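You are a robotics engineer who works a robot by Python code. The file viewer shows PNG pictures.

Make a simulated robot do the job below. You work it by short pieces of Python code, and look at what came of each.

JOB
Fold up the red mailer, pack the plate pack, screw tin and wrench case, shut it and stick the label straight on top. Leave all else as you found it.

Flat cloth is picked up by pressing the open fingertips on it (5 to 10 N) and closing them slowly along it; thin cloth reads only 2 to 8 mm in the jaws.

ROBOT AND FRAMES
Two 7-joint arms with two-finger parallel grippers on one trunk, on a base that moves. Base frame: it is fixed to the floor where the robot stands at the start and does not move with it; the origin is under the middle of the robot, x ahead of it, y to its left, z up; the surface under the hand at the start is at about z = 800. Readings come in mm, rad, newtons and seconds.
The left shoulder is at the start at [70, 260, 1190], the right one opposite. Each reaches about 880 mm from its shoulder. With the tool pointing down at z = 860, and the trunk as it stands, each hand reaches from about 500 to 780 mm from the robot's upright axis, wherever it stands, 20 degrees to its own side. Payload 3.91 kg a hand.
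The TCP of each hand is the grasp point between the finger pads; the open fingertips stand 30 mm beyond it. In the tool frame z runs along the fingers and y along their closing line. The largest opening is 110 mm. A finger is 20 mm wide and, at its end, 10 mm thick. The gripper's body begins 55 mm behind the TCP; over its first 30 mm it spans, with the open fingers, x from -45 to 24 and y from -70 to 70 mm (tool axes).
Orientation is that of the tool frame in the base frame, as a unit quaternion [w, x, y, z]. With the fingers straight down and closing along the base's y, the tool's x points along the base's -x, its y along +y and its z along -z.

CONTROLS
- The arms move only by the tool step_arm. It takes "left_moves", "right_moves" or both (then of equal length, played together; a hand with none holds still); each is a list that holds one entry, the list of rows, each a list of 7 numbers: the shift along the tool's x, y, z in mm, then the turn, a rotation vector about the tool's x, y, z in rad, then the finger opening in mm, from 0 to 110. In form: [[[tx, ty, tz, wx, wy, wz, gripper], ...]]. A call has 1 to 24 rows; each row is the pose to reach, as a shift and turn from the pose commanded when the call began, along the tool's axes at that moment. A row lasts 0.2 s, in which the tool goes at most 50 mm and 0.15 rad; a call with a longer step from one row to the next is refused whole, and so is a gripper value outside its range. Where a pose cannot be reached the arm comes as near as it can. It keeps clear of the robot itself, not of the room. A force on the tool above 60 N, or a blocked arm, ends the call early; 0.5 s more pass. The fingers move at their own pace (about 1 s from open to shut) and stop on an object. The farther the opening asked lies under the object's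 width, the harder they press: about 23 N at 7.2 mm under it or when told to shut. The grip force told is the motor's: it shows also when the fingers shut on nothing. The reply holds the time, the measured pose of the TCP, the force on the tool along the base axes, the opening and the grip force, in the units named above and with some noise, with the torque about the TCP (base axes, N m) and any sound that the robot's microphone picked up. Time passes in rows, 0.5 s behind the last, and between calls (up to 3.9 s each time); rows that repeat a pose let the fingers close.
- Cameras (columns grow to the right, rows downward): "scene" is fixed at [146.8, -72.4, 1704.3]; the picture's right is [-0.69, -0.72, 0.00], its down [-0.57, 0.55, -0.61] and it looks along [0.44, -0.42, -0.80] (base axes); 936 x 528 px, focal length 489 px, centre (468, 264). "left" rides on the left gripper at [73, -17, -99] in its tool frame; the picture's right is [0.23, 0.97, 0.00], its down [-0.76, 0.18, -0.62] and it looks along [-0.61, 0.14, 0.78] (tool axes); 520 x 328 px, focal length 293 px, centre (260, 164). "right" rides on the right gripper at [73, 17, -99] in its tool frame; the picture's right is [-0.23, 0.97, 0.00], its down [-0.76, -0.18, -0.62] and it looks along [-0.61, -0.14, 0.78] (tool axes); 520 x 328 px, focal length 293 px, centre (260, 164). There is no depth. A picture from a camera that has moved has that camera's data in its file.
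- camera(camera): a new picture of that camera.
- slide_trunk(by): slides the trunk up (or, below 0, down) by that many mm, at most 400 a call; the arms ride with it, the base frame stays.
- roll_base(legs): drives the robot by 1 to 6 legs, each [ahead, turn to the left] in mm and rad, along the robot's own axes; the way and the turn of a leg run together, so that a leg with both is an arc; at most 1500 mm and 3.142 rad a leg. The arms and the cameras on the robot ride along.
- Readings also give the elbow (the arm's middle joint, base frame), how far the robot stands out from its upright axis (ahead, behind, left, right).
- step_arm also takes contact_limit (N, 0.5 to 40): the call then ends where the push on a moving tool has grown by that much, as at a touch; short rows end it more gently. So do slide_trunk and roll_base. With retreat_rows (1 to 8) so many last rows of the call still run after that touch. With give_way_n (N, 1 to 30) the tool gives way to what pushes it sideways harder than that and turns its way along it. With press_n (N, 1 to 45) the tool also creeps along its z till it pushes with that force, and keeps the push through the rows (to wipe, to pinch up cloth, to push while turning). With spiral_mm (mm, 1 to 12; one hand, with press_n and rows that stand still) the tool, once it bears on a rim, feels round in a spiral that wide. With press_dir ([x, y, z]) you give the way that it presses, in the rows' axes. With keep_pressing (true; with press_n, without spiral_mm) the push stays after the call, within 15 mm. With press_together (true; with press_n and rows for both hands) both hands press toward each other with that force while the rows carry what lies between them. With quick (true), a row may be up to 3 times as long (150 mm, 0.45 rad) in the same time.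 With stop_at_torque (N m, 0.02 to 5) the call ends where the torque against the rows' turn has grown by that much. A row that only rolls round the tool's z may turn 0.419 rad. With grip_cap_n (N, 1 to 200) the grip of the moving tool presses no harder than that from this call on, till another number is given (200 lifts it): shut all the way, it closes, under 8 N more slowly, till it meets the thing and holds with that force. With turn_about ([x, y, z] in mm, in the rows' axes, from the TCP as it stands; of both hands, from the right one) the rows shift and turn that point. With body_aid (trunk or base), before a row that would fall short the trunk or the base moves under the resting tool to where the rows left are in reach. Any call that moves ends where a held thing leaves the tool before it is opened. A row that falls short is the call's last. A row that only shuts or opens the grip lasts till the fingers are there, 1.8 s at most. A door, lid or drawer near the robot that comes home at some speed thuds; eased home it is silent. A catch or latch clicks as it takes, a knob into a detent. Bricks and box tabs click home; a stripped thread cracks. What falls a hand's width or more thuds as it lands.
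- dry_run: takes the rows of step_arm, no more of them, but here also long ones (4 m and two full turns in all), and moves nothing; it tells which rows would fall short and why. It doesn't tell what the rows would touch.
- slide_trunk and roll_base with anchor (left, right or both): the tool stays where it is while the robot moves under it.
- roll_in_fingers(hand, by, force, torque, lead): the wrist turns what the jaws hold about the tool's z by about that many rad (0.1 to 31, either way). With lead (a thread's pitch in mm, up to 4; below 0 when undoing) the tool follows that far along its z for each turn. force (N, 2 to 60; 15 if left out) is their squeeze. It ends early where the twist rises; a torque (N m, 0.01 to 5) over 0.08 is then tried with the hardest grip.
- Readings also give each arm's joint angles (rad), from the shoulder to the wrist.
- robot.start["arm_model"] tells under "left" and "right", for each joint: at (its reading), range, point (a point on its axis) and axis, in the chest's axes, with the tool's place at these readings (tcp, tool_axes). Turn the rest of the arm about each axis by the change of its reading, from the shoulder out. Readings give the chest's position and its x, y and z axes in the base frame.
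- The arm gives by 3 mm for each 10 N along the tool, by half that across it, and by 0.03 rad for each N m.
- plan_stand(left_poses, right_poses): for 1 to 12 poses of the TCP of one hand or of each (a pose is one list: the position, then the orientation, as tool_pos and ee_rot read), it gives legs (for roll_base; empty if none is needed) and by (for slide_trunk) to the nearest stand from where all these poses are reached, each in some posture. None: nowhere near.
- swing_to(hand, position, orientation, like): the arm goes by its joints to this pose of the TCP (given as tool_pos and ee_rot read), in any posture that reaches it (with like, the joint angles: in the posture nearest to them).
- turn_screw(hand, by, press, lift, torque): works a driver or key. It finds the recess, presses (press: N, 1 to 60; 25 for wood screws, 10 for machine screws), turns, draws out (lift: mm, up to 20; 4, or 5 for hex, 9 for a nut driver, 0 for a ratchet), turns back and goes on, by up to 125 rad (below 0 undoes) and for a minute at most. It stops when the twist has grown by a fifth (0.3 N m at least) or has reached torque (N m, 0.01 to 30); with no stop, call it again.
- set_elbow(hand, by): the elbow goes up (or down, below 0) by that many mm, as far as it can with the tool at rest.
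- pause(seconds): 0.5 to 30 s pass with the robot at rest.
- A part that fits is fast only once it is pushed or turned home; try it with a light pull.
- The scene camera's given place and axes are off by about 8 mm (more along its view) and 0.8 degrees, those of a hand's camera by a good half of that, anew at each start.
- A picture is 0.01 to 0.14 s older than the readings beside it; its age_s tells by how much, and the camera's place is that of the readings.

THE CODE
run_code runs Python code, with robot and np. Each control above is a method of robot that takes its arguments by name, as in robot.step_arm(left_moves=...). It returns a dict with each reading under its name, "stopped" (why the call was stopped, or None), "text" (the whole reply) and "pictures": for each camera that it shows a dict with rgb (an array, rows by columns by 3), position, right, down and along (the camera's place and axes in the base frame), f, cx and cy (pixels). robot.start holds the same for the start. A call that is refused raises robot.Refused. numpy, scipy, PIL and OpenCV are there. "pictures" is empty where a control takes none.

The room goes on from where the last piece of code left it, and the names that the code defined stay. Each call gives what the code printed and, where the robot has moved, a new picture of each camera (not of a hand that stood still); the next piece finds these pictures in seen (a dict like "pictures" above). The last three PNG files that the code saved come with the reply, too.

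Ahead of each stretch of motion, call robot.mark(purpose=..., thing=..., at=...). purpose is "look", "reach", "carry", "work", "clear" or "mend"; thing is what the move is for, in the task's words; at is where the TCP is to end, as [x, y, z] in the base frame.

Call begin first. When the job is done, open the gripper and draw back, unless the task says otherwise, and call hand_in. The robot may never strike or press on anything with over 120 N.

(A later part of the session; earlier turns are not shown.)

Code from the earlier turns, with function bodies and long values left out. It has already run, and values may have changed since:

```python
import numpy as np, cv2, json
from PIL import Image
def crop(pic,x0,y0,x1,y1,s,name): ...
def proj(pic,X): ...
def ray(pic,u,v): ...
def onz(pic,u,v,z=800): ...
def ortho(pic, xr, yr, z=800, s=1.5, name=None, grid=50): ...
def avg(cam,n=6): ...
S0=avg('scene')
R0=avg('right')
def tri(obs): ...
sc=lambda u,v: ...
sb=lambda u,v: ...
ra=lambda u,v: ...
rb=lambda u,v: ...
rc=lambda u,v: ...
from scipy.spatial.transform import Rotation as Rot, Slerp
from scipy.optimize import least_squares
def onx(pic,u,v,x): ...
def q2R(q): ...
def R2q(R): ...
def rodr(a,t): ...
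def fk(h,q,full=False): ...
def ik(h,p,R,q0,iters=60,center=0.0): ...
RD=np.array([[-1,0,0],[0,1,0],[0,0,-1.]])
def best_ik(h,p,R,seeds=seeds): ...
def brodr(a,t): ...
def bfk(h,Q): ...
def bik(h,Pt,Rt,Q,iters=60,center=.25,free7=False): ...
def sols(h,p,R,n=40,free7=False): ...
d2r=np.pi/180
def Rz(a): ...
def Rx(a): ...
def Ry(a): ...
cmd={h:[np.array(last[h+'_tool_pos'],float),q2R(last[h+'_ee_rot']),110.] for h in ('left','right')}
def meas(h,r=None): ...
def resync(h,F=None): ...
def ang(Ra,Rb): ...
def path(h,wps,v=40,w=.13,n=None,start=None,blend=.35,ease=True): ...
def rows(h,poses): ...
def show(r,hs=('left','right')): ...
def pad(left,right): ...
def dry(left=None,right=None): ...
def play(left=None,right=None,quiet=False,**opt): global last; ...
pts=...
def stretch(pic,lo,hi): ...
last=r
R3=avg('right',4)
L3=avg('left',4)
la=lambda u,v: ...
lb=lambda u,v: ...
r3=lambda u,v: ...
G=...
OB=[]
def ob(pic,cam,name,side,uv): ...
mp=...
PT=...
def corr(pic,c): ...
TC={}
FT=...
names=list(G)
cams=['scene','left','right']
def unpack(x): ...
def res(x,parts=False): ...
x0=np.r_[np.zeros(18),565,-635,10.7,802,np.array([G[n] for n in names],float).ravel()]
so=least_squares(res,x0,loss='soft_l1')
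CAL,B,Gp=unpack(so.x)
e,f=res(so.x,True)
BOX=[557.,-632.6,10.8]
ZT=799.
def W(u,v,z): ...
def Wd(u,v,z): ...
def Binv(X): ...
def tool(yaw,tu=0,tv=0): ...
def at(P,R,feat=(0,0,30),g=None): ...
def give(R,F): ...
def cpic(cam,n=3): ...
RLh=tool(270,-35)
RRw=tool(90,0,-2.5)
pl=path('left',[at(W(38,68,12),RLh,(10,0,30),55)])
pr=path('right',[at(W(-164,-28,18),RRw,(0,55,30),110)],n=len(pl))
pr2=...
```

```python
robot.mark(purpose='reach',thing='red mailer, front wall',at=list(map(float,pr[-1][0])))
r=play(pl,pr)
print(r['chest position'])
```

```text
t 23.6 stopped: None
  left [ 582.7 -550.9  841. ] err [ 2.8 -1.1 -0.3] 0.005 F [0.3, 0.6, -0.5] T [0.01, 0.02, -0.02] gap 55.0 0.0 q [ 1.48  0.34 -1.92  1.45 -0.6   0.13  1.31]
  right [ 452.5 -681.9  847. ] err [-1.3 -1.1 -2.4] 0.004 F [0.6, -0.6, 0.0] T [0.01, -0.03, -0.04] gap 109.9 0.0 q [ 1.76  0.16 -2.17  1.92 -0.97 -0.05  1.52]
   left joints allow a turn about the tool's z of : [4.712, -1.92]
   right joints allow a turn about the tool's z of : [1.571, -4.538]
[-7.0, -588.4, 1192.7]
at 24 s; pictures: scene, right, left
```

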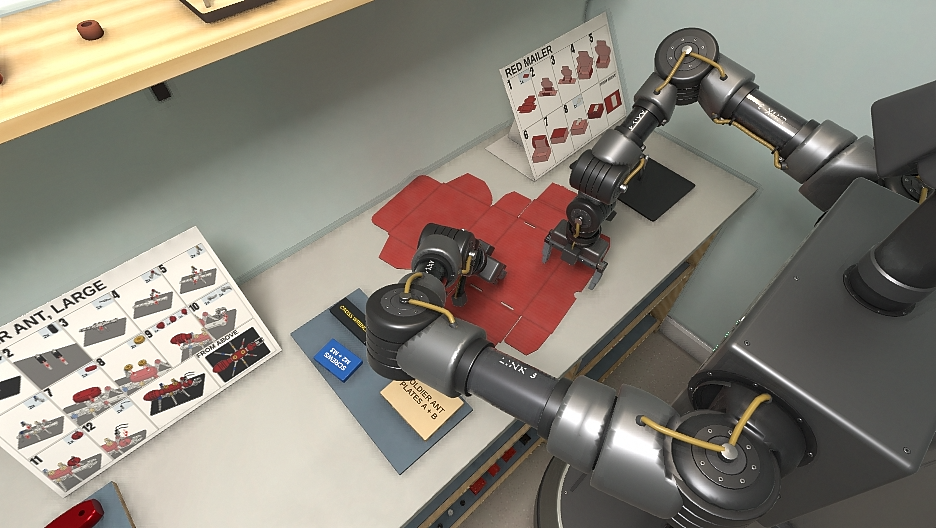

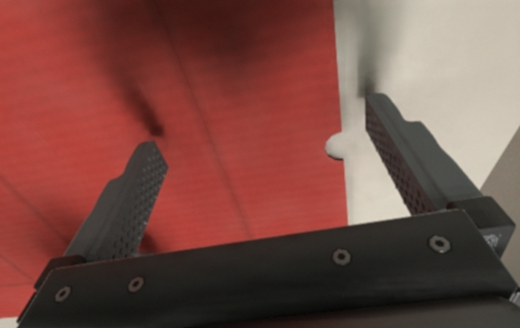

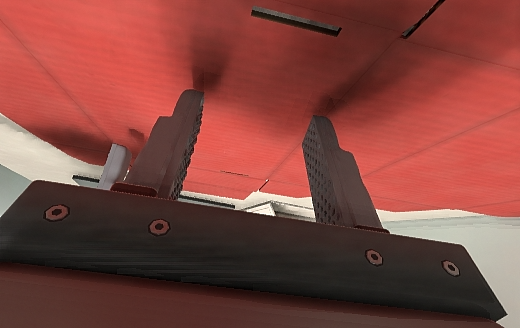

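```python
rs=[robot.camera(camera='right') for i in range(6)]
for r in rs: print(r.get('t'),r.get('left_tool_pos'),r.get('right_tool_pos'),r.get('right_ee_rot'),r.get('right_force'),r.get('robot x, y, heading'),r['pictures']['right']['position'])
print(rs[0]['text'])
R4=avg('right',4); L4=avg('left',4)
crop(R4,260,0,480,240,5,'a.png'); crop(L4,0,0,520,230,2.9,'b.png')
```

```text
None None None None None None [ 444.4 -756.8  945.5]
None None None None None None [ 444.4 -756.8  945.5]
None None None None None None [ 444.4 -756.8  945.5]
None None None None None None [ 444.4 -756.8  945.5]
None None None None None None [ 444.4 -756.8  945.5]
None None None None None None [ 444.4 -756.8  945.5]
taken
at 24 s; pictures: a.png, b.png
```

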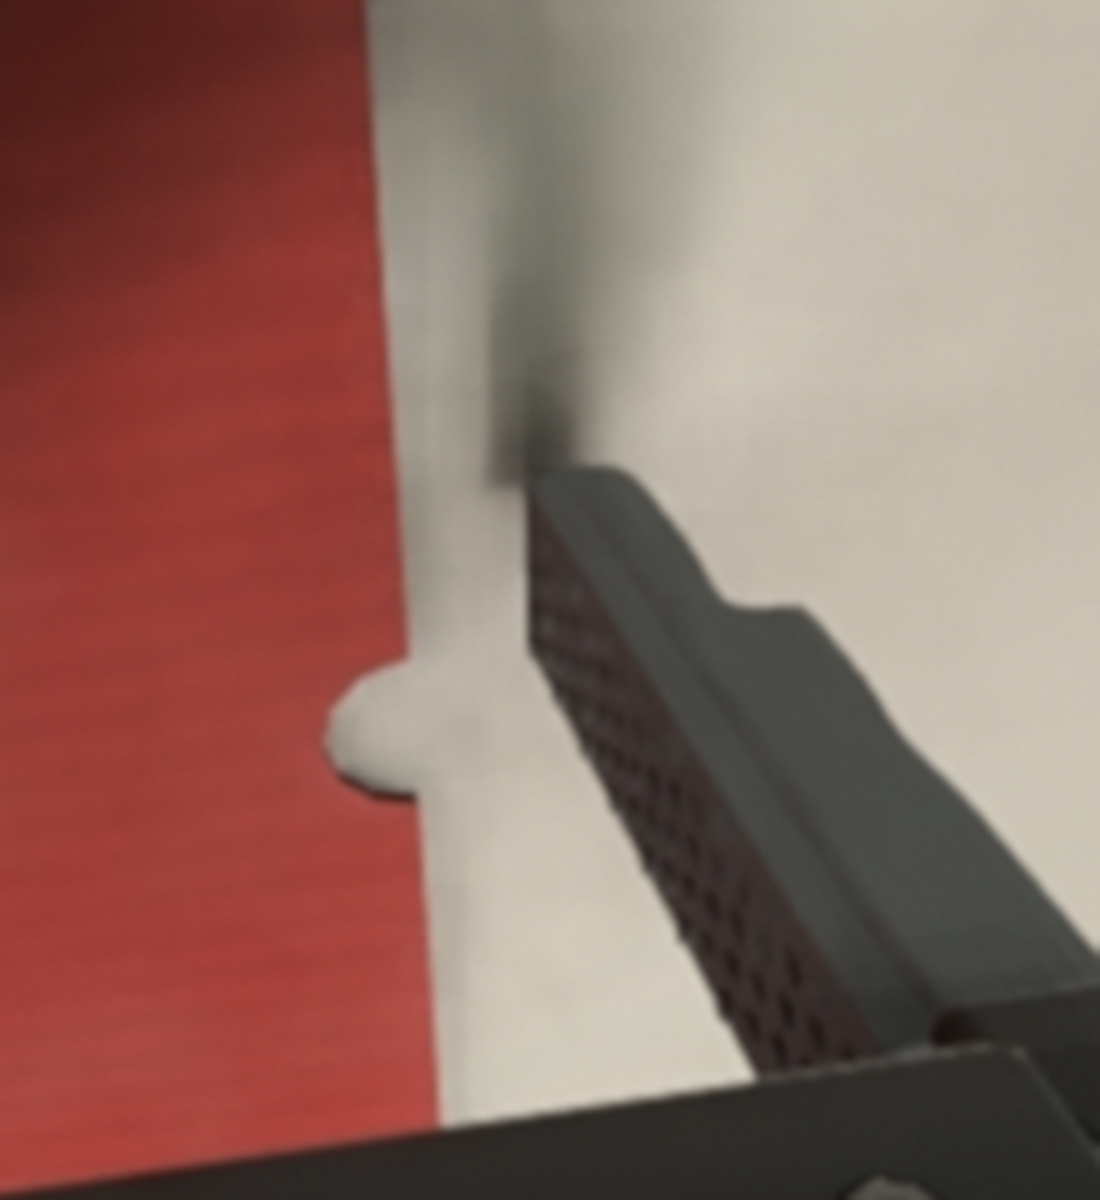

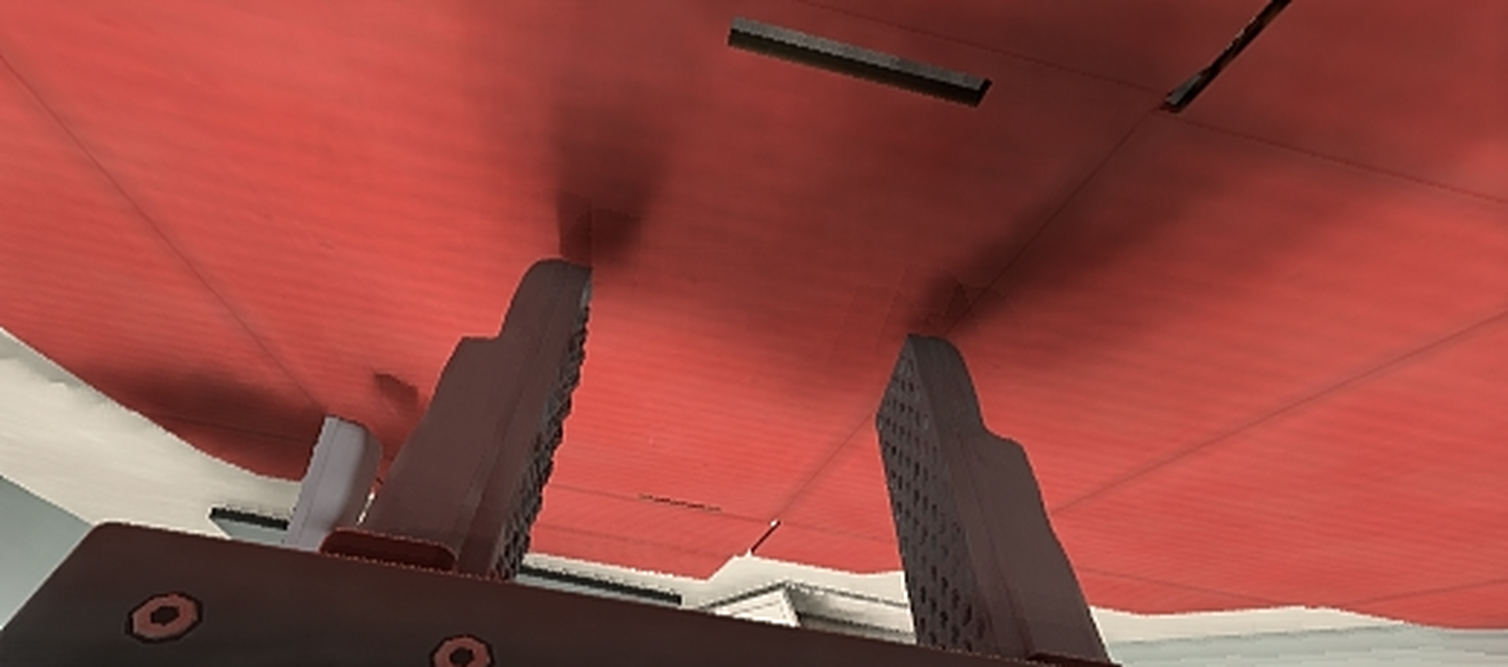

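```python
for h,pic in (('left',L4),('right',R4)):
    p,R=meas(h); print(h,R.T@(pic['position']-p),R.T@pic['along'])
r4=lambda u,v:(260+u/5,v/5); l4=lambda u,v:(u/2.9,v/2.9)
ob(R4,'right','notch',-1,r4(408,659)); ob(R4,'right','notch',1,r4(418,797))
ob(L4,'left','sBf',1,l4(730,32)); ob(L4,'left','sBb',1,l4(985,93)); ob(L4,'left','cB',1,l4(1170,110)); ob(L4,'left','cB',-1,l4(776,522)); ob(L4,'left','sBf',-1,l4(640,496)); ob(L4,'left','sBb',-1,l4(720,509))
so=least_squares(res,so.x,loss='soft_l1'); CAL,B,Gp=unpack(so.x)
print({k:v.round(4) for k,v in CAL.items()},B)
e,f=res(so.x,True); print(np.sqrt((e**2).mean()),e[-8:].round(1),f.round(1))
BOX=list(B[:3])
p,R=meas('right'); print('pad',Binv(p+R@[0,55,30]),'inner',Binv(p+R@[0,-60,30]))
p,R=meas('left'); print('left',Binv(p+R@[10,32,30]),Binv(p+R@[10,-32,30]))
c=corr(R4,CAL['right']); print([Binv(onz(c,*uv,z=B[3])).round(1) for uv in (r4(366,10),r4(408,659),r4(440,1120))])
```

```text
left [ 73.16968545 -17.64855155 -99.68212357] [-0.60293054  0.14072912  0.78524688]
right [ 72.26816827  17.86526338 -99.17668183] [-0.60673025 -0.14398269  0.78176922]
{'scene': array([ 2.10000e-03, -1.26000e-02, -1.02000e-02,  1.11837e+01,
        7.53400e+00, -1.80318e+01]), 'left': array([-9.7000e-03, -2.8000e-03, -1.8000e-03,  2.0359e+00,  4.7200e-02,
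       -7.3173e+00]), 'right': array([-2.00000e-03,  2.50000e-03, -4.10000e-03, -9.58300e-01,
       -6.44850e+00, -1.03094e+01])} [ 557.41888769 -633.03960516   11.06633266  802.75178115]
0.3779969066504656 [[ 0.8  0. ]
 [ 0.7  0.4]
 [-0.1 -0.7]
 [-0.1 -0. ]
 [ 0.1 -0.1]
 [ 0.1  0.1]
 [-0.3 -0.2]
 [ 1.   0.3]] [[ 4.6 -0.1]
 [ 3.9  1.5]
 [ 0.1 -0. ]
 [-0.6  0.9]
 [-3.5 -1.3]
 [-3.5  0.2]
 [-0.3 -2.9]
 [ 0.  -0.8]]
pad [-165.98052661  -27.80165914   15.62111549] inner [-51.09095652 -28.00512947  20.65552552]
left [72.48340466 66.38119648 11.70070944] [ 8.48599111 66.95610672 11.72389499]
[array([-155.8,  -79.7,    3.8]), array([-155.4,  -10.7,    3.8]), array([-155.2,   73.7,    3.8])]
at 24 s; pictures: none, as the robot has not moved
```

```python
def line(h,d,n,g=None,R=None):
    p0,R0,g0=cmd[h]; return [[p0+np.array(d,float)*(i+1)/n,R0 if R is None else R,g0 if g is None else g] for i in range(n)]
robot.mark(purpose='work',thing='red mailer, hold the base down',at=list(map(float,cmd['left'][0]+[0,0,-12])))
c0=[x for x in cmd['left']]
r=play(left=line('left',[0,0,-24],20),contact_limit=5)
print(r['text'])
p,R=meas('left'); print('left',p+R@[10,32,30],p+R@[10,-32,30])
```

```text
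t 26.2 stopped: stopped in row 11 (left hand): the force on the tool changed by as much as was asked; the commanded pose now lies on the row's line, as far along as the tool got
  left [ 580.1 -551.5  832.3] err [ 0.  -0.1 -0.1] 0.0 F [0.2, -0.7, 0.0] T [0.0, 0.0, -0.01] gap 55.0 0.2 q [ 1.46  0.34 -1.92  1.44 -0.6   0.12  1.3 ]
  right [ 452.4 -681.9  847.4] err [-1.4 -1.1 -2. ] 0.004 F [-0.3, 0.4, 0.4] T [-0.01, 0.01, 0.01] gap 109.9 0.0 q [ 1.76  0.16 -2.17  1.92 -0.97 -0.05  1.52]
   left joints allow a turn about the tool's z of : [4.538, -2.094]
   stopped in row 11 (left hand) : the force on the tool changed by as much as was asked; the commanded pose now lies on the row's line, as far along as the tool got
t: 26.2
left_tool_pos: [580.1, -551.5, 832.3]
left_ee_rot: [0.232, 0.609, 0.734, -0.192]
left_force: [0.2, -0.7, 0.0]
left_ft_torque: [0.0, 0.0, -0.01]
left_finger_gap: 55.0
left_grasp_force: 0.2
left_joint angles: [1.463, 0.337, -1.915, 1.438, -0.595, 0.12, 1.302]
left_elbow: [423.9, -223.7, 1145.2]
right_tool_pos: [452.4, -681.9, 847.4]
right_ee_rot: [-0.016, 0.771, -0.636, 0.015]
right_force: [-0.3, 0.4, 0.4]
right_ft_torque: [-0.01, 0.01, 0.01]
right_finger_gap: 109.9
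right_grasp_force: 0.0
right_joint angles: [1.759, 0.157, -2.173, 1.916, -0.972, -0.051, 1.524]
right_elbow: [440.8, -876.5, 1246.0]
left joints allow a turn about the tool's z of: [4.538, -2.094]
trunk travel left (down, up): [-703.0, 237.0]
robot x, y, heading: [-6.9, -589.0, 0.014]
stands out: [641.0, 284.0, 436.0, 367.0]
chest position: [-7.2, -588.4, 1192.6]
chest axes: [[0.9999, 0.0122, 0.0], [-0.0122, 0.9999, 0.0], [0.0, 0.0, 1.0]]
stopped in row 11 (left hand): the force on the tool changed by as much as was asked; the commanded pose now lies on the row's line, as far along as the tool got
left [ 613.24087921 -554.46803539  802.02009097] [ 550.34292105 -566.29363207  801.97402594]
at 26 s; pictures: scene, left
```

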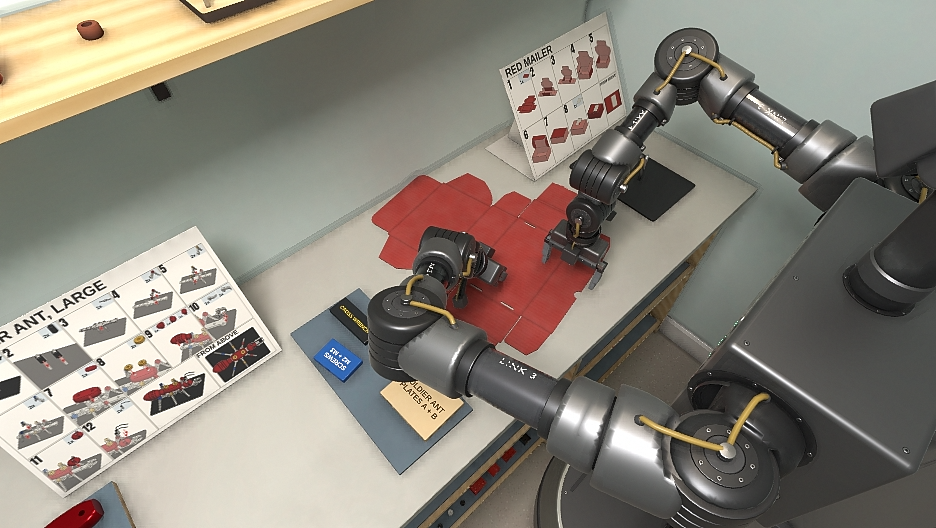

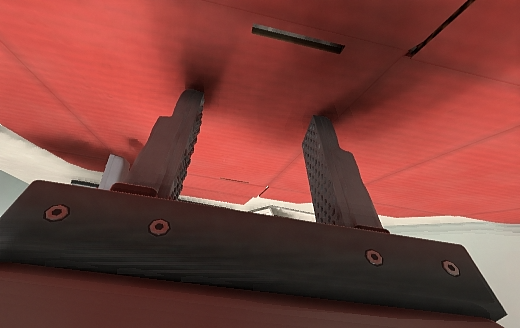

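```python
ZT=800.; resync('right')
RRw=tool(90,0,-2.5)
pr=path('right',[at(W(-160.5,-28,4),RRw,(0,55,30),110)],n=4)
pl=line('left',give(cmd['left'][1],[0,0,-22]),4)
robot.mark(purpose='reach',thing='red mailer, front wall',at=list(map(float,pr[-1][0])))
r=play(pl+pl[-1:],pr)
p,R=meas('right'); print('pad',Binv(p+R@[0,55,30]),'inner',Binv(p+R@[0,-60,30]))
r=play(right=line('right',[0,0,-7],12),contact_limit=2.5)
p,R=meas('right'); print('pad',Binv(p+R@[0,55,30]),'inner',Binv(p+R@[0,-60,30]))
p,R=meas('left'); print('left',Binv(p+R@[10,32,30]),Binv(p+R@[10,-32,30]))
```

```text
t 28.3 stopped: None
  left [ 579.9 -551.3  832. ] err [-0.5  1.6  5.2] 0.003 F [-0.8, 4.4, 12.7] T [0.0, 0.07, -0.02] gap 55.0 0.0 q [ 1.46  0.34 -1.91  1.43 -0.59  0.12  1.3 ]
  right [ 458.7 -681.5  836.2] err [ 0.8 -0.5 -0.2] 0.005 F [0.1, 0.1, 0.6] T [0.0, 0.02, 0.0] gap 109.9 0.1 q [ 1.73  0.15 -2.18  1.87 -0.96 -0.06  1.49]
   left joints allow a turn about the tool's z of : [4.538, -2.094]
   right joints allow a turn about the tool's z of : [1.571, -4.538]
pad [-159.86974657  -28.55469731    3.90531449] inner [-44.97287119 -28.93267381   8.75971059]
t 31.1 stopped: stopped in row 11 (right hand): the force on the tool changed by as much as was asked; the commanded pose now lies on the row's line, as far along as the tool got
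  left [ 581.9 -552.3  833.5] err [1.5 0.6 6.7] 0.002 F [0.0, 0.2, 3.1] T [0.0, -0.01, 0.02] gap 54.5 0.1 q [ 1.46  0.34 -1.91  1.43 -0.6   0.12  1.3 ]
  right [ 457.8 -683.2  832.6] err [ 0.1 -0.1  0.1] 0.0 F [0.6, -0.6, 0.2] T [-0.01, -0.03, 0.01] gap 109.9 0.1 q [ 1.73  0.16 -2.18  1.87 -0.96 -0.06  1.49]
   right joints allow a turn about the tool's z of : [1.571, -4.538]
   stopped in row 11 (right hand) : the force on the tool changed by as much as was asked; the commanded pose now lies on the row's line, as far along as the tool got
pad [-161.02935368  -30.01094478    0.22249286] inner [-46.14010496 -30.3917441    5.25394612]
left [71.43830722 65.29768402  3.16787817] [ 7.44020512 65.78952915  3.19975457]
at 31 s; pictures: scene, right
```

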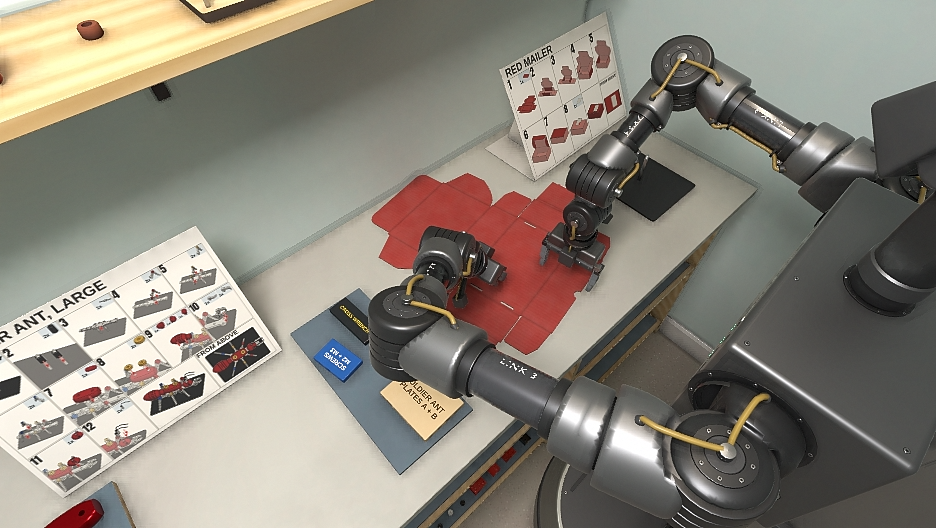

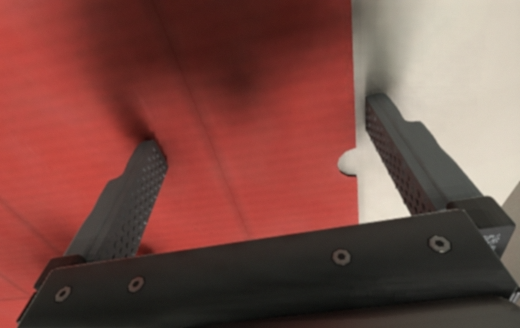

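```python
def hold(h,N=20,d=(0,0,-1),n=4):
    R=cmd[h][1]
    return play(**{h:line(h,[0,0,0],n)},press_n=N,press_dir=list(map(float,R.T@np.array(d,float))),keep_pressing=True)
resync('left',last['left_force'])
robot.mark(purpose='work',thing='red mailer, hold the base down',at=list(map(float,cmd['left'][0])))
r=hold('left',22)
robot.mark(purpose='reach',thing='red mailer, front wall',at=list(map(float,cmd['right'][0]+Wd(6,0,0))))
r=play(right=line('right',Wd(9,0,-.3),14),contact_limit=4)
p,R=meas('right'); print('pad',Binv(p+R@[0,55,30]))
```

```text
t 32.0 stopped: None
  left [ 581.8 -552.   833.1] err [-0.6  2.   5.4] 0.0 F [-2.2, 2.8, 20.9] T [-0.11, 0.13, 0.01] gap 54.5 0.0 q [ 1.45  0.34 -1.91  1.42 -0.59  0.13  1.29]
  right [ 457.9 -682.3  832.2] err [ 0.2  0.8 -0.3] 0.005 F [-0.1, -0.8, 0.2] T [-0.01, 0.0, -0.02] gap 109.9 0.0 q [ 1.72  0.15 -2.19  1.87 -0.96 -0.06  1.48]
   left_mean force : [-1.49, 1.39, 15.1]
   left_still pressing with : 22
   right_mean force : [0.17, 0.07, 0.2]
   left joints allow a turn about the tool's z of : [4.538, -2.094]
t 35.1 stopped: stopped in row 13 (right hand): the force on the tool changed by as much as was asked; the commanded pose now lies on the row's line, as far along as the tool got
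  left [ 581.8 -552.   833. ] err [-0.6  2.   5.3] 0.0 F [-2.3, 2.5, 20.7] T [-0.12, 0.14, 0.02] gap 54.5 0.0 q [ 1.45  0.34 -1.91  1.42 -0.59  0.13  1.29]
  right [ 462.2 -679.9  832.6] err [-0.  -0.1  0.2] 0.0 F [-0.2, -0.7, 0.5] T [0.0, 0.01, -0.02] gap 109.9 0.0 q [ 1.72  0.15 -2.18  1.85 -0.96 -0.05  1.47]
   left_still pressing with : 22
   right joints allow a turn about the tool's z of : [1.571, -4.538]
   stopped in row 13 (right hand) : the force on the tool changed by as much as was asked; the commanded pose now lies on the row's line, as far along as the tool got
pad [-1.56027659e+02 -2.75773692e+01  1.39801184e-01]
at 35 s; pictures: scene, right
```

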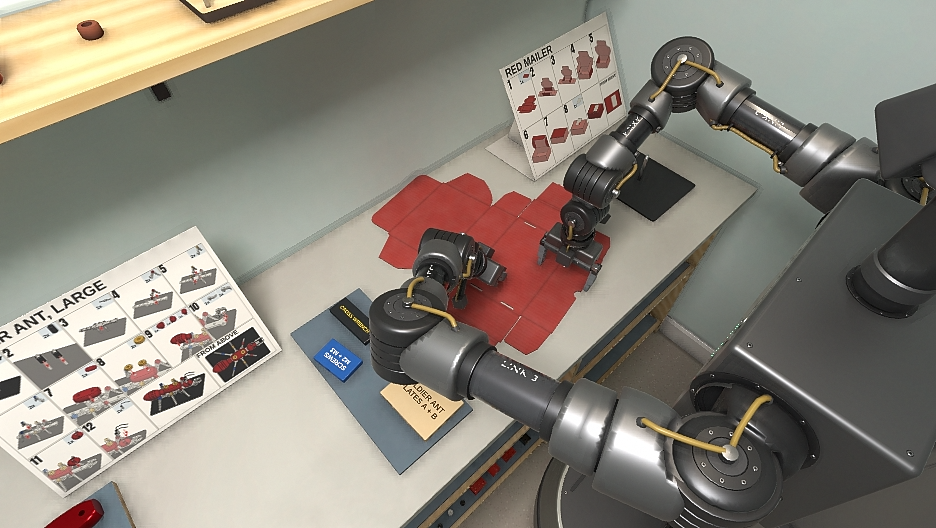

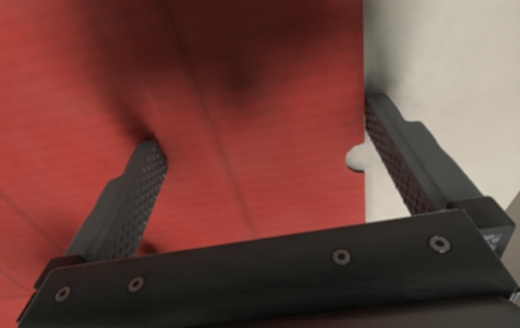

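```python
p,R=meas('right'); cmd['right'][1]=RRw
E0=Binv(p+R@[0,55,30]); print(E0)
def fw(th,rad,v=-28): return W(-80-rad*np.cos(th*d2r),v,0.5+rad*np.sin(th*d2r))
pr=[list(at(fw(0,74),RRw,(0,55,30),110)),list(at(fw(0,72),RRw,(0,55,30),110)),list(at(fw(0,72),RRw,(0,55,30),110))]
pr+=[list(at(fw(t,72),RRw,(0,55,30),110)) for t in (1.5,4,8,13,18,24,30,36,42,48,54,58,60)]
cmd['right'][1]=R
robot.mark(purpose='work',thing='red mailer, fold up the front wall',at=list(map(float,pr[-1][0])))
r=play(right=pr)
p,R=meas('right'); print('pad',Binv(p+R@[0,55,30]))
```

```text
[-1.56027659e+02 -2.75773692e+01  1.39801184e-01]
t 39.2 stopped: None
  left [ 582.4 -551.6  831.7] err [-0.   2.4  4. ] 0.008 F [0.6, 2.7, 21.6] T [-0.16, 0.15, 0.21] gap 54.5 0.0 q [ 1.45  0.34 -1.91  1.43 -0.59  0.12  1.29]
  right [ 502.2 -673.7  895. ] err [ 0.6 -1.2 -0.2] 0.006 F [0.0, -0.6, -0.4] T [-0.01, 0.02, -0.01] gap 109.9 0.0 q [ 1.83  0.15 -2.12  1.76 -1.02  0.12  1.4 ]
   left_still pressing with : 22
   right joints allow a turn about the tool's z of : [1.745, -4.538]
pad [-115.52970918  -29.06170051   62.45530004]
at 39 s; pictures: scene, right
```

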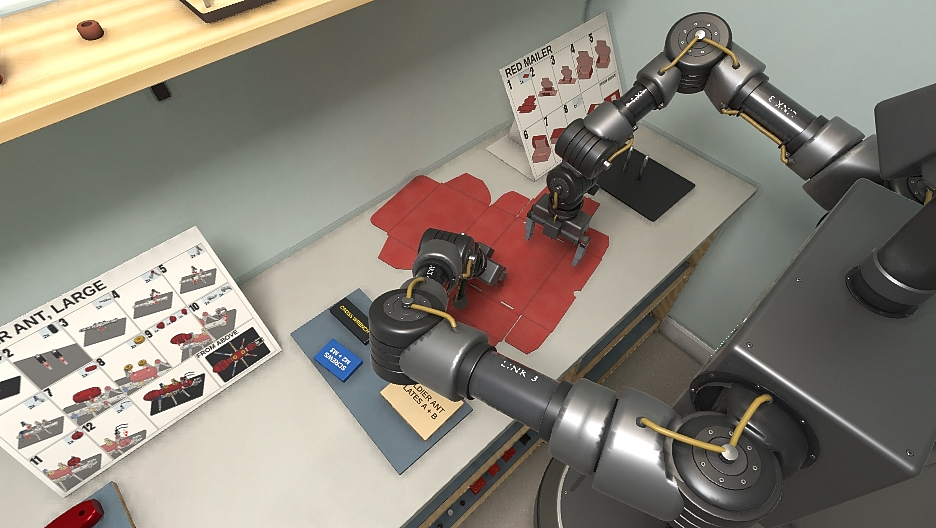

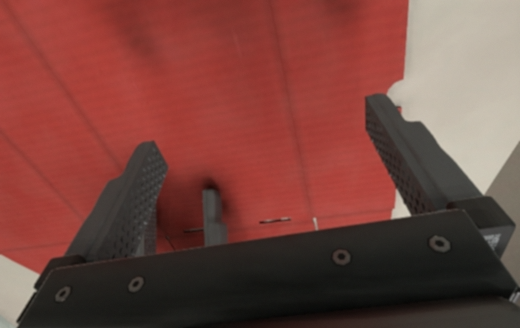

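```python
def hinge(p0,ax,deg):
    R=Rot.from_rotvec(np.array(ax,float)*deg*d2r).as_matrix(); p0=np.array(p0,float); return lambda X:(np.array(X,float)-p0)@R.T+p0
def model(a={}):
    g=lambda k:a.get(k,0); T=2.
    f=lambda pts:np.array([[u,v,T] for u,v in pts],float)
    out={}; out['base']=f([(-80,-121),(80,-121),(80,121),(-80,121)])
    F=hinge((-80,0,T),(0,1,0),g('front')); Bk=hinge((80,0,T),(0,-1,0),g('back'))
    out['front']=F(f([(-80,-120),(-156,-120),(-156,-11),(-146,0),(-156,11),(-156,120),(-80,120)]))
    out['back']=Bk(f([(80,-120),(157,-120),(157,120),(80,120)]))
    Ld=lambda X:Bk(hinge((157,0,T),(0,-1,0),g('lid'))(X))
    out['lid']=Ld(f([(157,-112),(310,-112),(310,112),(157,112)]))
    out['tuck']=Ld(hinge((310,0,T),(0,-1,0),g('tuck'))(f([(310,-107),(365,-107),(378,-95),(378,95),(365,107),(310,107)])))
    for s,n in ((1,'L'),(-1,'R')):
        out['eF'+n]=F(hinge((0,s*120,T),(s,0,0),g('eF'+n))(f([(-82,s*120),(-82,s*193),(-139,s*193),(-151,s*169),(-154,s*120)])))
        out['eB'+n]=Bk(hinge((0,s*120,T),(s,0,0),g('eB'+n))(f([(82,s*120),(82,s*193),(139,s*193),(151,s*169),(154,s*120)])))
        out['w'+n]=Ld(hinge((0,s*112,T),(s,0,0),g('w'+n))(f([(159,s*112),(166,s*135),(190,s*162),(224,s*180),(280,s*180),(306,s*112)])))
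        Sd=hinge((0,s*121.5,T),(s,0,0),g('s'+n)); S2_=hinge((0,s*200.5,T),(s,0,0),g('i'+n)/2); S3_=hinge((0,s*207.5,T),(s,0,0),g('i'+n)/2)
        out['s'+n]=Sd(f([(-80,s*121.5),(-80,s*200.5),(80,s*200.5),(80,s*121.5)]))
        out['i'+n]=Sd(S2_(S3_(f([(-75,s*207.5),(-74,s*282.6),(74,s*282.6),(75,s*207.5)]))))
        out['sl1'+n]=f([(-58,s*116),(-25,s*116)]); out['sl2'+n]=f([(58,s*116),(25,s*116)])
    return out
def over(pic,a={},name='a.png',box=None,s=2.6,only=None,extra=()):
    x0,y0,x1,y1=box or (0,0,pic['rgb'].shape[1],pic['rgb'].shape[0])
    im=np.array(Image.fromarray(pic['rgb']).crop((x0,y0,x1,y1)).resize((int((x1-x0)*s),int((y1-y0)*s)),Image.LANCZOS))
    for k,pl_ in model(a).items():
        if only and k not in only: continue
        X=np.array([W(*q) for q in pl_]); 
        for A_,B_ in zip(X,np.roll(X,-1,0)):
            Q=A_+np.linspace(0,1,30)[:,None]*(B_-A_); Q=Q[(Q-pic['position'])@pic['along']>15]
            for q in ((proj(pic,Q)-[x0,y0])*s if len(Q) else []):
                if np.abs(q).max()<5000: cv2.circle(im,(int(q[0]),int(q[1])),1,(0,255,255),-1)
    for X in extra:
        q=(proj(pic,X)-[x0,y0])*s; cv2.circle(im,(int(q[0]),int(q[1])),4,(255,255,0),1)
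    Image.fromarray(im).save(name)
R5=cpic('right'); L5=cpic('left'); S5=cpic('scene')
over(R5,name='a.png'); over(L5,name='b.png'); over(S5,name='c.png',box=(360,160,640,380),s=5)
```

```text
at 39 s; pictures: a.png, b.png, c.png
```

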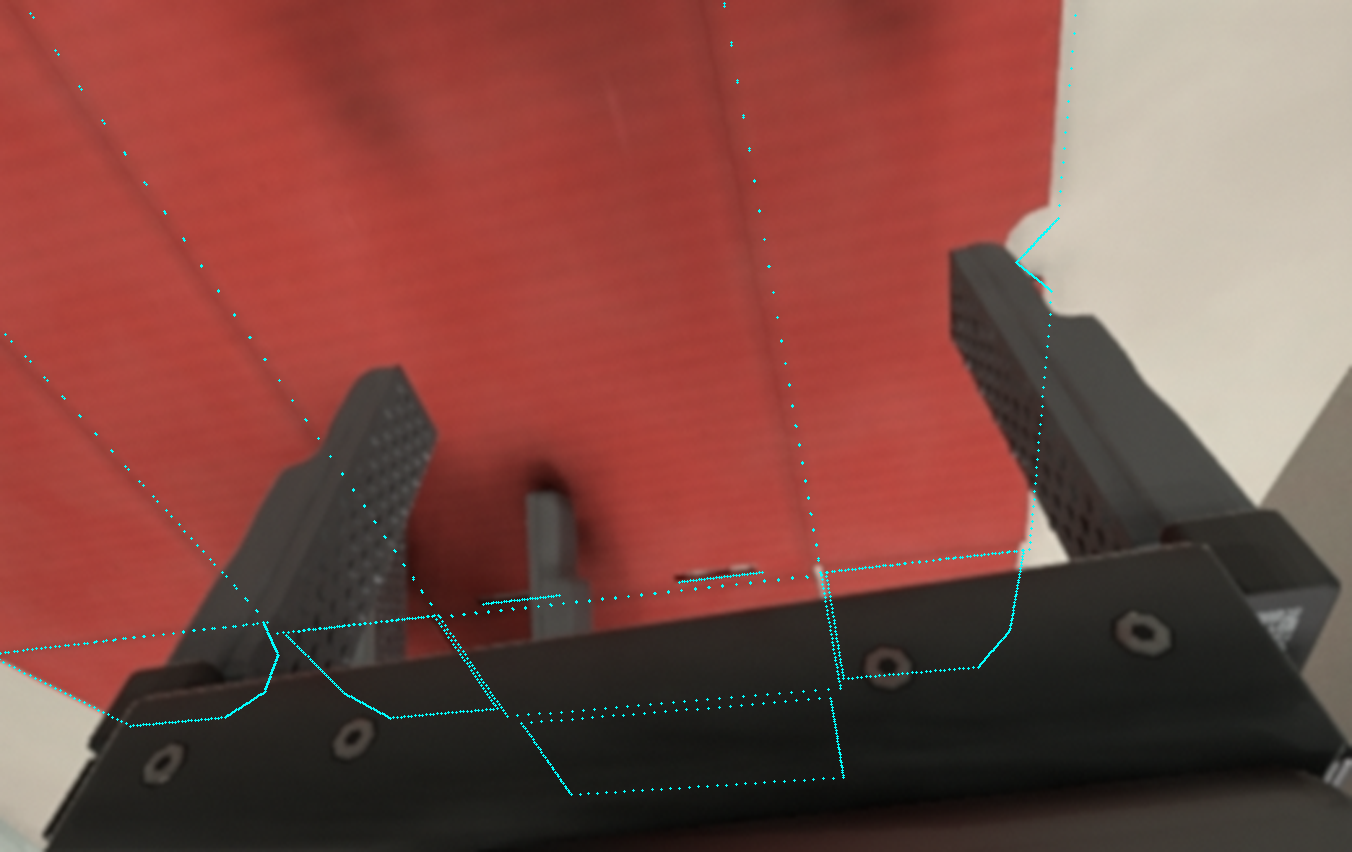

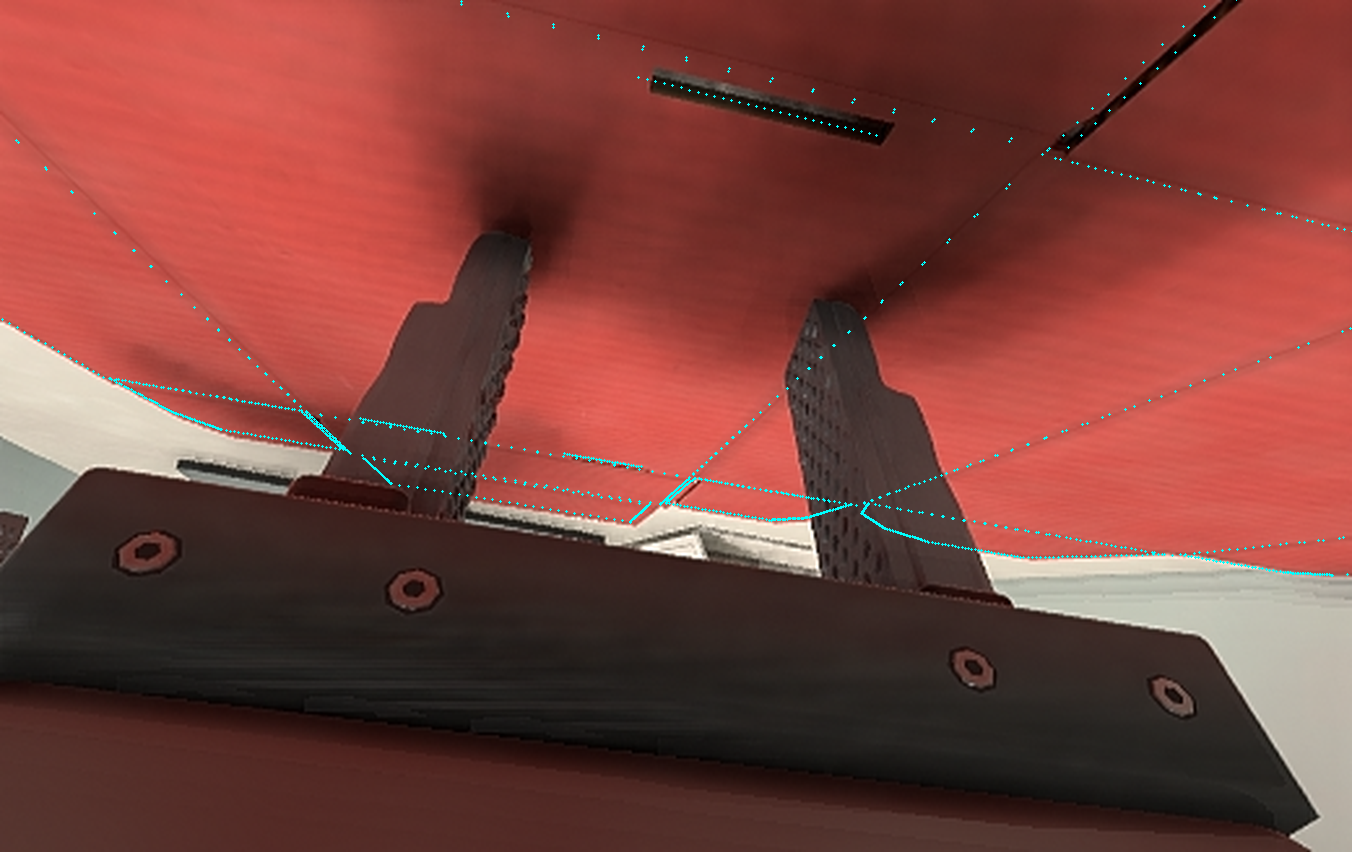

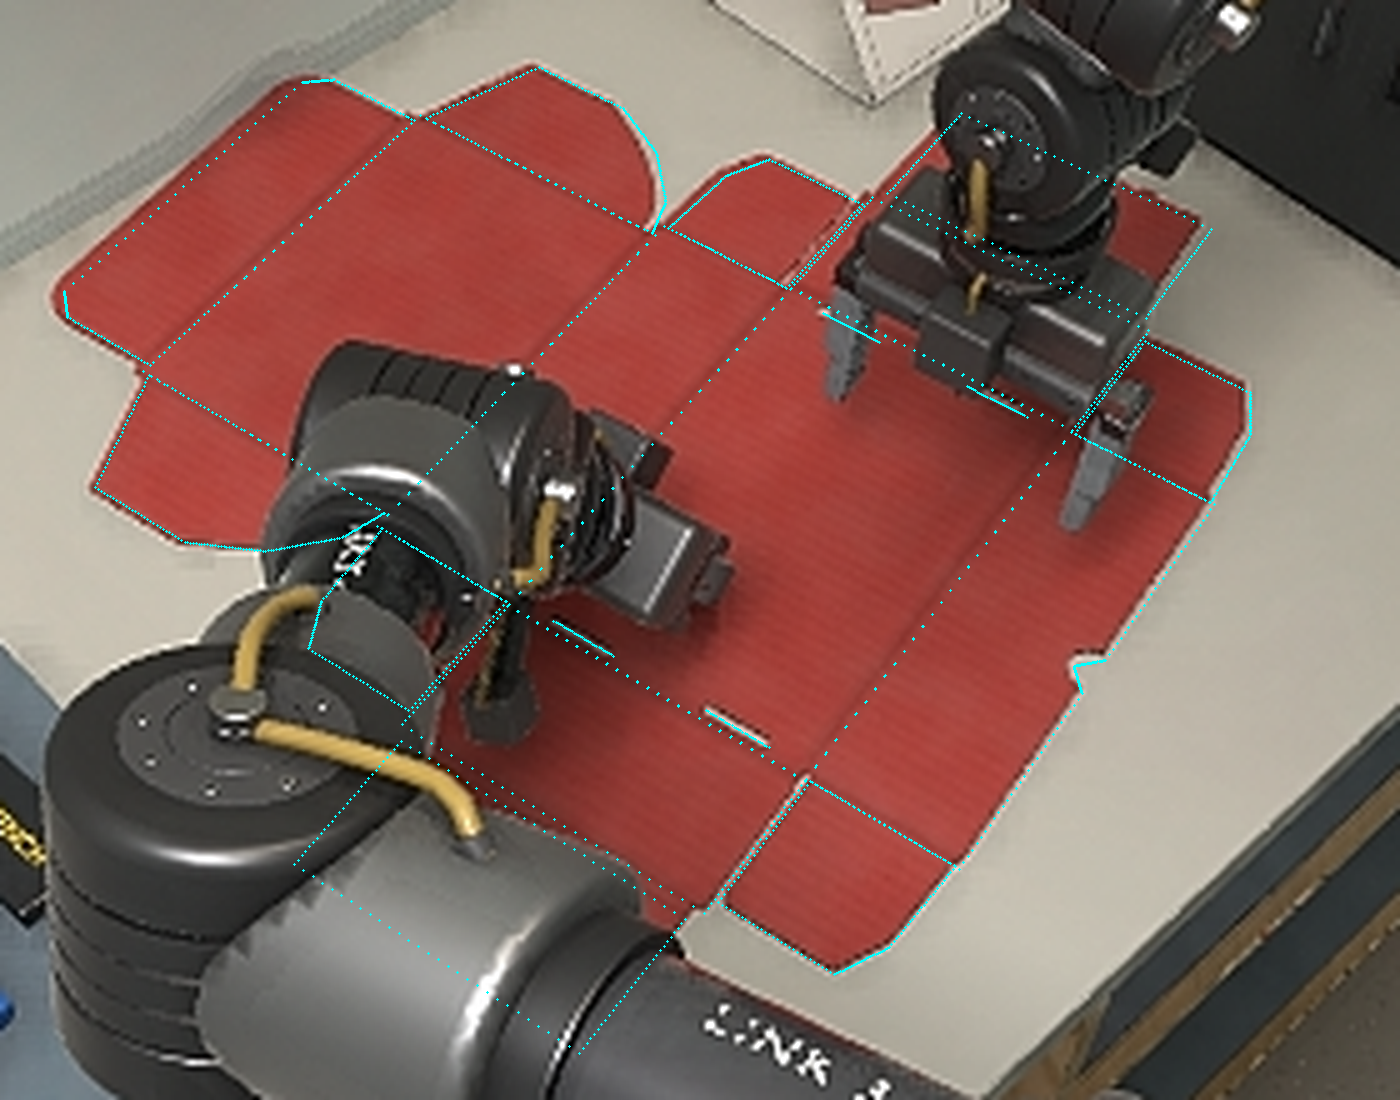

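```python
BOX[0]+=1.8; BOX[1]+=1.2; BOX[2]+=.6
RRw=tool(90,0,-2.5)
pr=path('right',[at(W(-161,22,30),RRw,(0,55,30),110),at(W(-160,25,3),RRw,(0,55,30),110)],v=25)
prx=path('right',[at(fw(30,72,25),RRw,(0,55,30),110),at(fw(60,72,25),RRw,(0,55,30),110)],start=pr[-1])
dry(None,pr+prx)
resync('left',last['left_force'])
robot.mark(purpose='mend',thing='red mailer, front wall',at=list(map(float,pr[-1][0])))
r=hold('left',35,n=3)
r=play(right=pr)
r=play(right=line('right',[0,0,-6],9),contact_limit=3)
p,R=meas('right'); print('pad',Binv(p+R@[0,55,30]))
```

```text
DRY every row is in reach
t 40.0 stopped: None
  left [ 582.4 -551.3  831.6] err [-0.6  3.3  8.9] 0.0 F [-0.8, 4.4, 34.5] T [-0.27, 0.26, 0.21] gap 54.5 0.0 q [ 1.44  0.34 -1.9   1.42 -0.58  0.13  1.29]
  right [ 502.1 -672.8  894.7] err [ 0.5 -0.3 -0.5] 0.007 F [-0.4, -0.1, 0.3] T [-0.04, 0.0, -0.04] gap 109.9 0.1 q [ 1.83  0.15 -2.12  1.76 -1.02  0.11  1.4 ]
   left_mean force : [-1.42, 3.51, 30.66]
   left_still pressing with : 35
   right_mean force : [-0.01, -0.08, -0.08]
   left joints allow a turn about the tool's z of : [4.538, -2.269]
t 42.3 stopped: None
  left [ 582.4 -551.3  831.5] err [-0.6  3.3  8.8] 0.002 F [-0.8, 3.6, 33.7] T [-0.26, 0.27, 0.18] gap 54.5 0.1 q [ 1.45  0.34 -1.9   1.42 -0.58  0.13  1.29]
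  right [ 451.3 -627.8  836.3] err [1.3 1.1 0.9] 0.004 F [0.2, -0.3, 0.2] T [0.01, 0.03, -0.03] gap 109.9 0.0 q [ 1.71  0.03 -2.13  1.79 -1.   -0.02  1.53]
   left_still pressing with : 35
   right joints allow a turn about the tool's z of : [1.571, -4.712]
t 44.2 stopped: stopped in row 7 (right hand): the force on the tool changed by as much as was asked; the commanded pose now lies on the row's line, as far along as the tool got
  left [ 582.4 -551.3  831.5] err [-0.6  3.3  8.8] 0.002 F [-1.5, 3.1, 34.6] T [-0.28, 0.25, 0.22] gap 54.5 0.0 q [ 1.45  0.34 -1.9   1.42 -0.58  0.13  1.29]
  right [ 451.9 -629.   833. ] err [ 0.1  0.2 -0. ] 0.0 F [0.5, 1.4, 0.0] T [0.01, 0.06, -0.02] gap 109.8 0.1 q [ 1.7   0.03 -2.14  1.78 -0.99 -0.02  1.52]
   left_still pressing with : 35
   right joints allow a turn about the tool's z of : [1.571, -4.712]
   stopped in row 7 (right hand) : the force on the tool changed by as much as was asked; the commanded pose now lies on the row's line, as far along as the tool got
pad [-158.1936244    24.34252474    0.67437626]
at 44 s; pictures: scene, right
```

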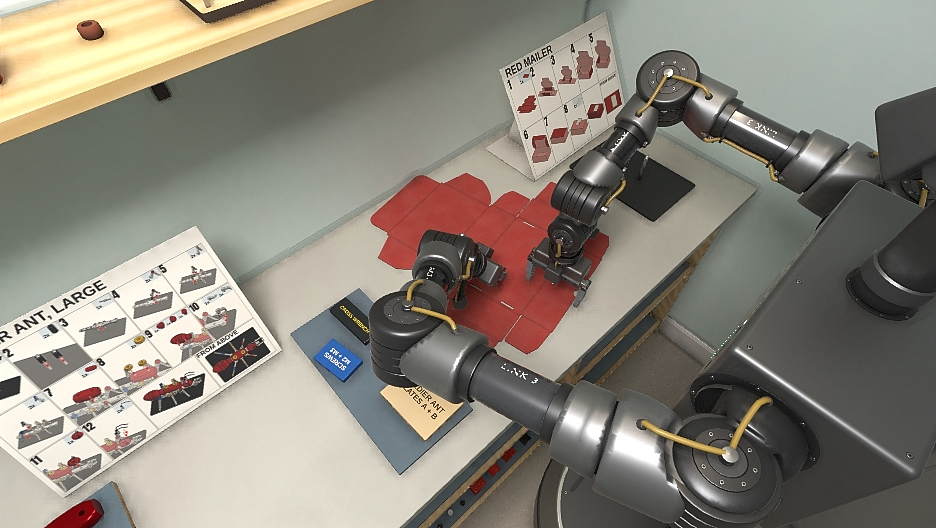

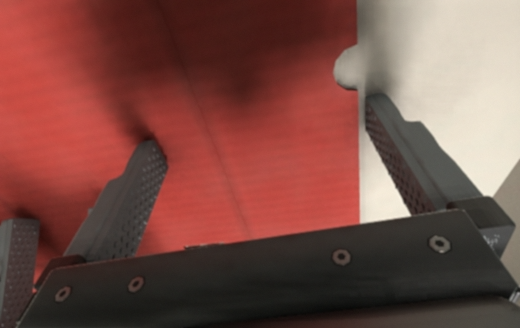

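```python
def fb(h): return (Rz(-BOX[2])@np.array(last[h+'_force'])).round(1)
def feat(h,f): p,R=meas(h); return Binv(p+R@np.array(f,float)).round(1)
robot.mark(purpose='work',thing='red mailer, fold up the front wall',at=list(map(float,cmd['right'][0]+Wd(7,0,6))))
l=line('right',Wd(7.5,0,-1),5); r=play(right=l+l[-1:],quiet=True); print(feat('right',(0,55,30)),fb('right'),fb('left'),r['stopped'])
if fb('right')[0]<-5:
    l=line('right',Wd(0.3,0,7),5); r=play(right=l+l[-1:],quiet=True); print(feat('right',(0,55,30)),fb('right'),fb('left'),r['stopped'])
```

```text
[-155.8   24.2    0.4] [-8.9 -0.6  1.5] [ 1.1  4.9 34.6] None
[-155.9   24.5    5.4] [-6.9  1.3 -1.2] [ 0.4  3.8 35.1] None
at 47 s; pictures: scene, right
```

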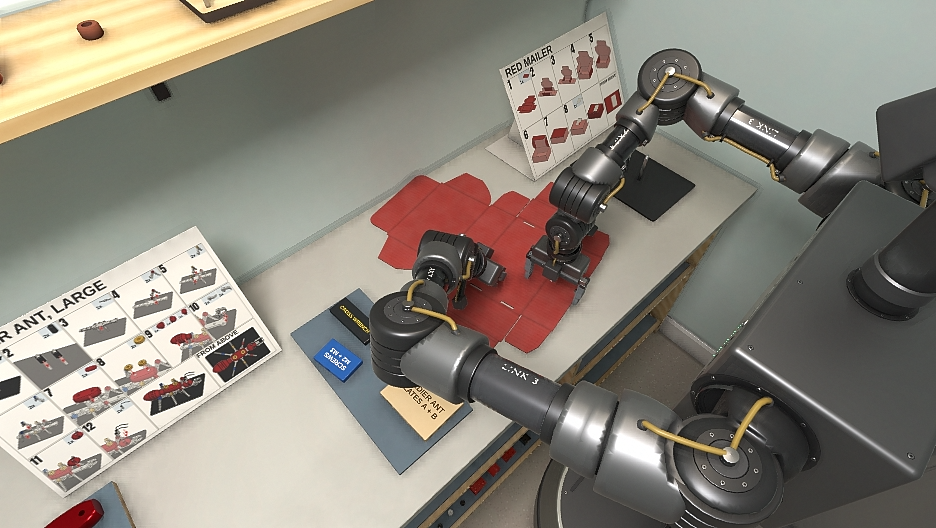

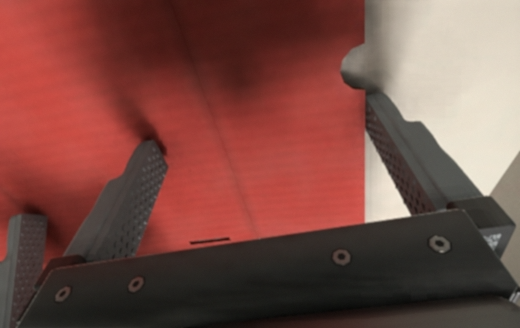

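```python
def mf(h,r=None):
    r=r or last; return (Rz(-BOX[2])@np.array(r.get(h+'_mean force',r[h+'_force']))).round(1)
c=Binv(cmd['right'][0]+cmd['right'][1]@[0,55,30]); print('cmd',c); V=c[1]; Rk=cmd['right'][1]
th0=np.degrees(np.arctan2(c[2]-.5,-80-c[0]))
def arc(a,b,rad,n): return [list(at(fw(t,rad,V),Rk,(0,55,30),110)) for t in np.linspace(a,b,n+1)[1:]]
def rep():
    f=feat('right',(0,55,30)); th=np.arctan2(f[2]-.5,-80-f[0]); F=mf('right')
    print(f,'th',round(th/d2r,1),'rad',round(np.hypot(f[2]-.5,-80-f[0]),1),'N',round(-F[0]*np.cos(th)+F[2]*np.sin(th),1),'T',round(F[0]*np.sin(th)+F[2]*np.cos(th),1),F,last['stopped']); return -F[0]*np.cos(th)+F[2]*np.sin(th)
robot.mark(purpose='work',thing='red mailer, fold up the front wall',at=list(map(float,at(fw(45,70,V),Rk,(0,55,30))[0])))
l=arc(th0,22,69.8,6); r=play(right=l+l[-1:]*2,quiet=True)
if rep()>4:
    l=arc(22,42,69.8,6); r=play(right=l+l[-1:]*2,quiet=True); rep()
```

```text
cmd [-150.50976296   24.15202161    6.67959445]
[-151.9   24.6   25.2] th 19.0 rad 76.0 N 9.7 T -5.0 [-10.8  -0.9  -1.6] None
[-133.7   25.5   46.3] th 40.5 rad 70.6 N 0.3 T 0.1 [-0.2 -0.   0.3] None
at 50 s; pictures: scene, right
```

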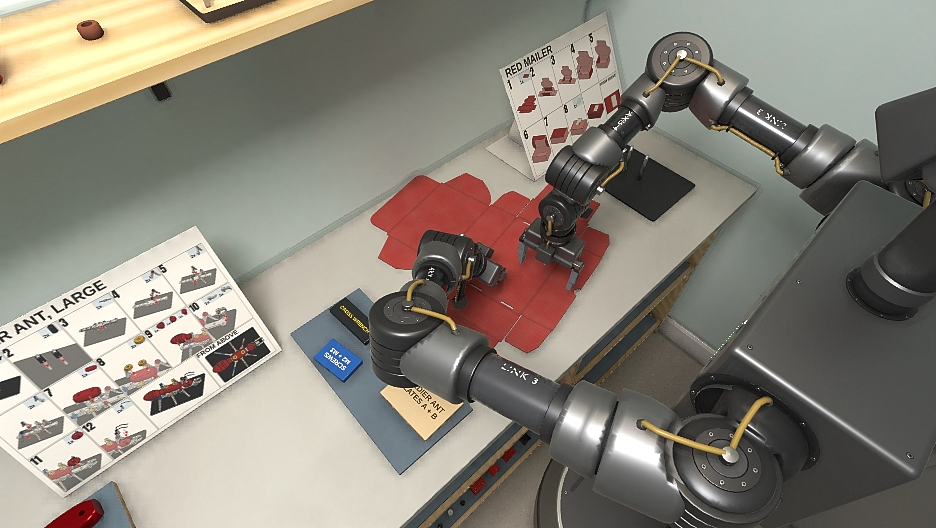

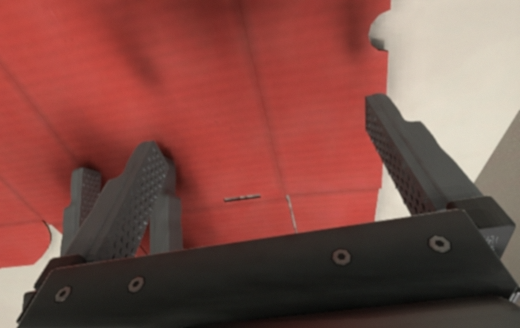

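```python
R5=cpic('right'); L5=cpic('left'); S5=cpic('scene')
over(R5,name='a.png'); over(L5,name='b.png'); over(S5,name='c.png',box=(480,190,640,380),s=6)
```

```text
at 50 s; pictures: a.png, b.png, c.png
```

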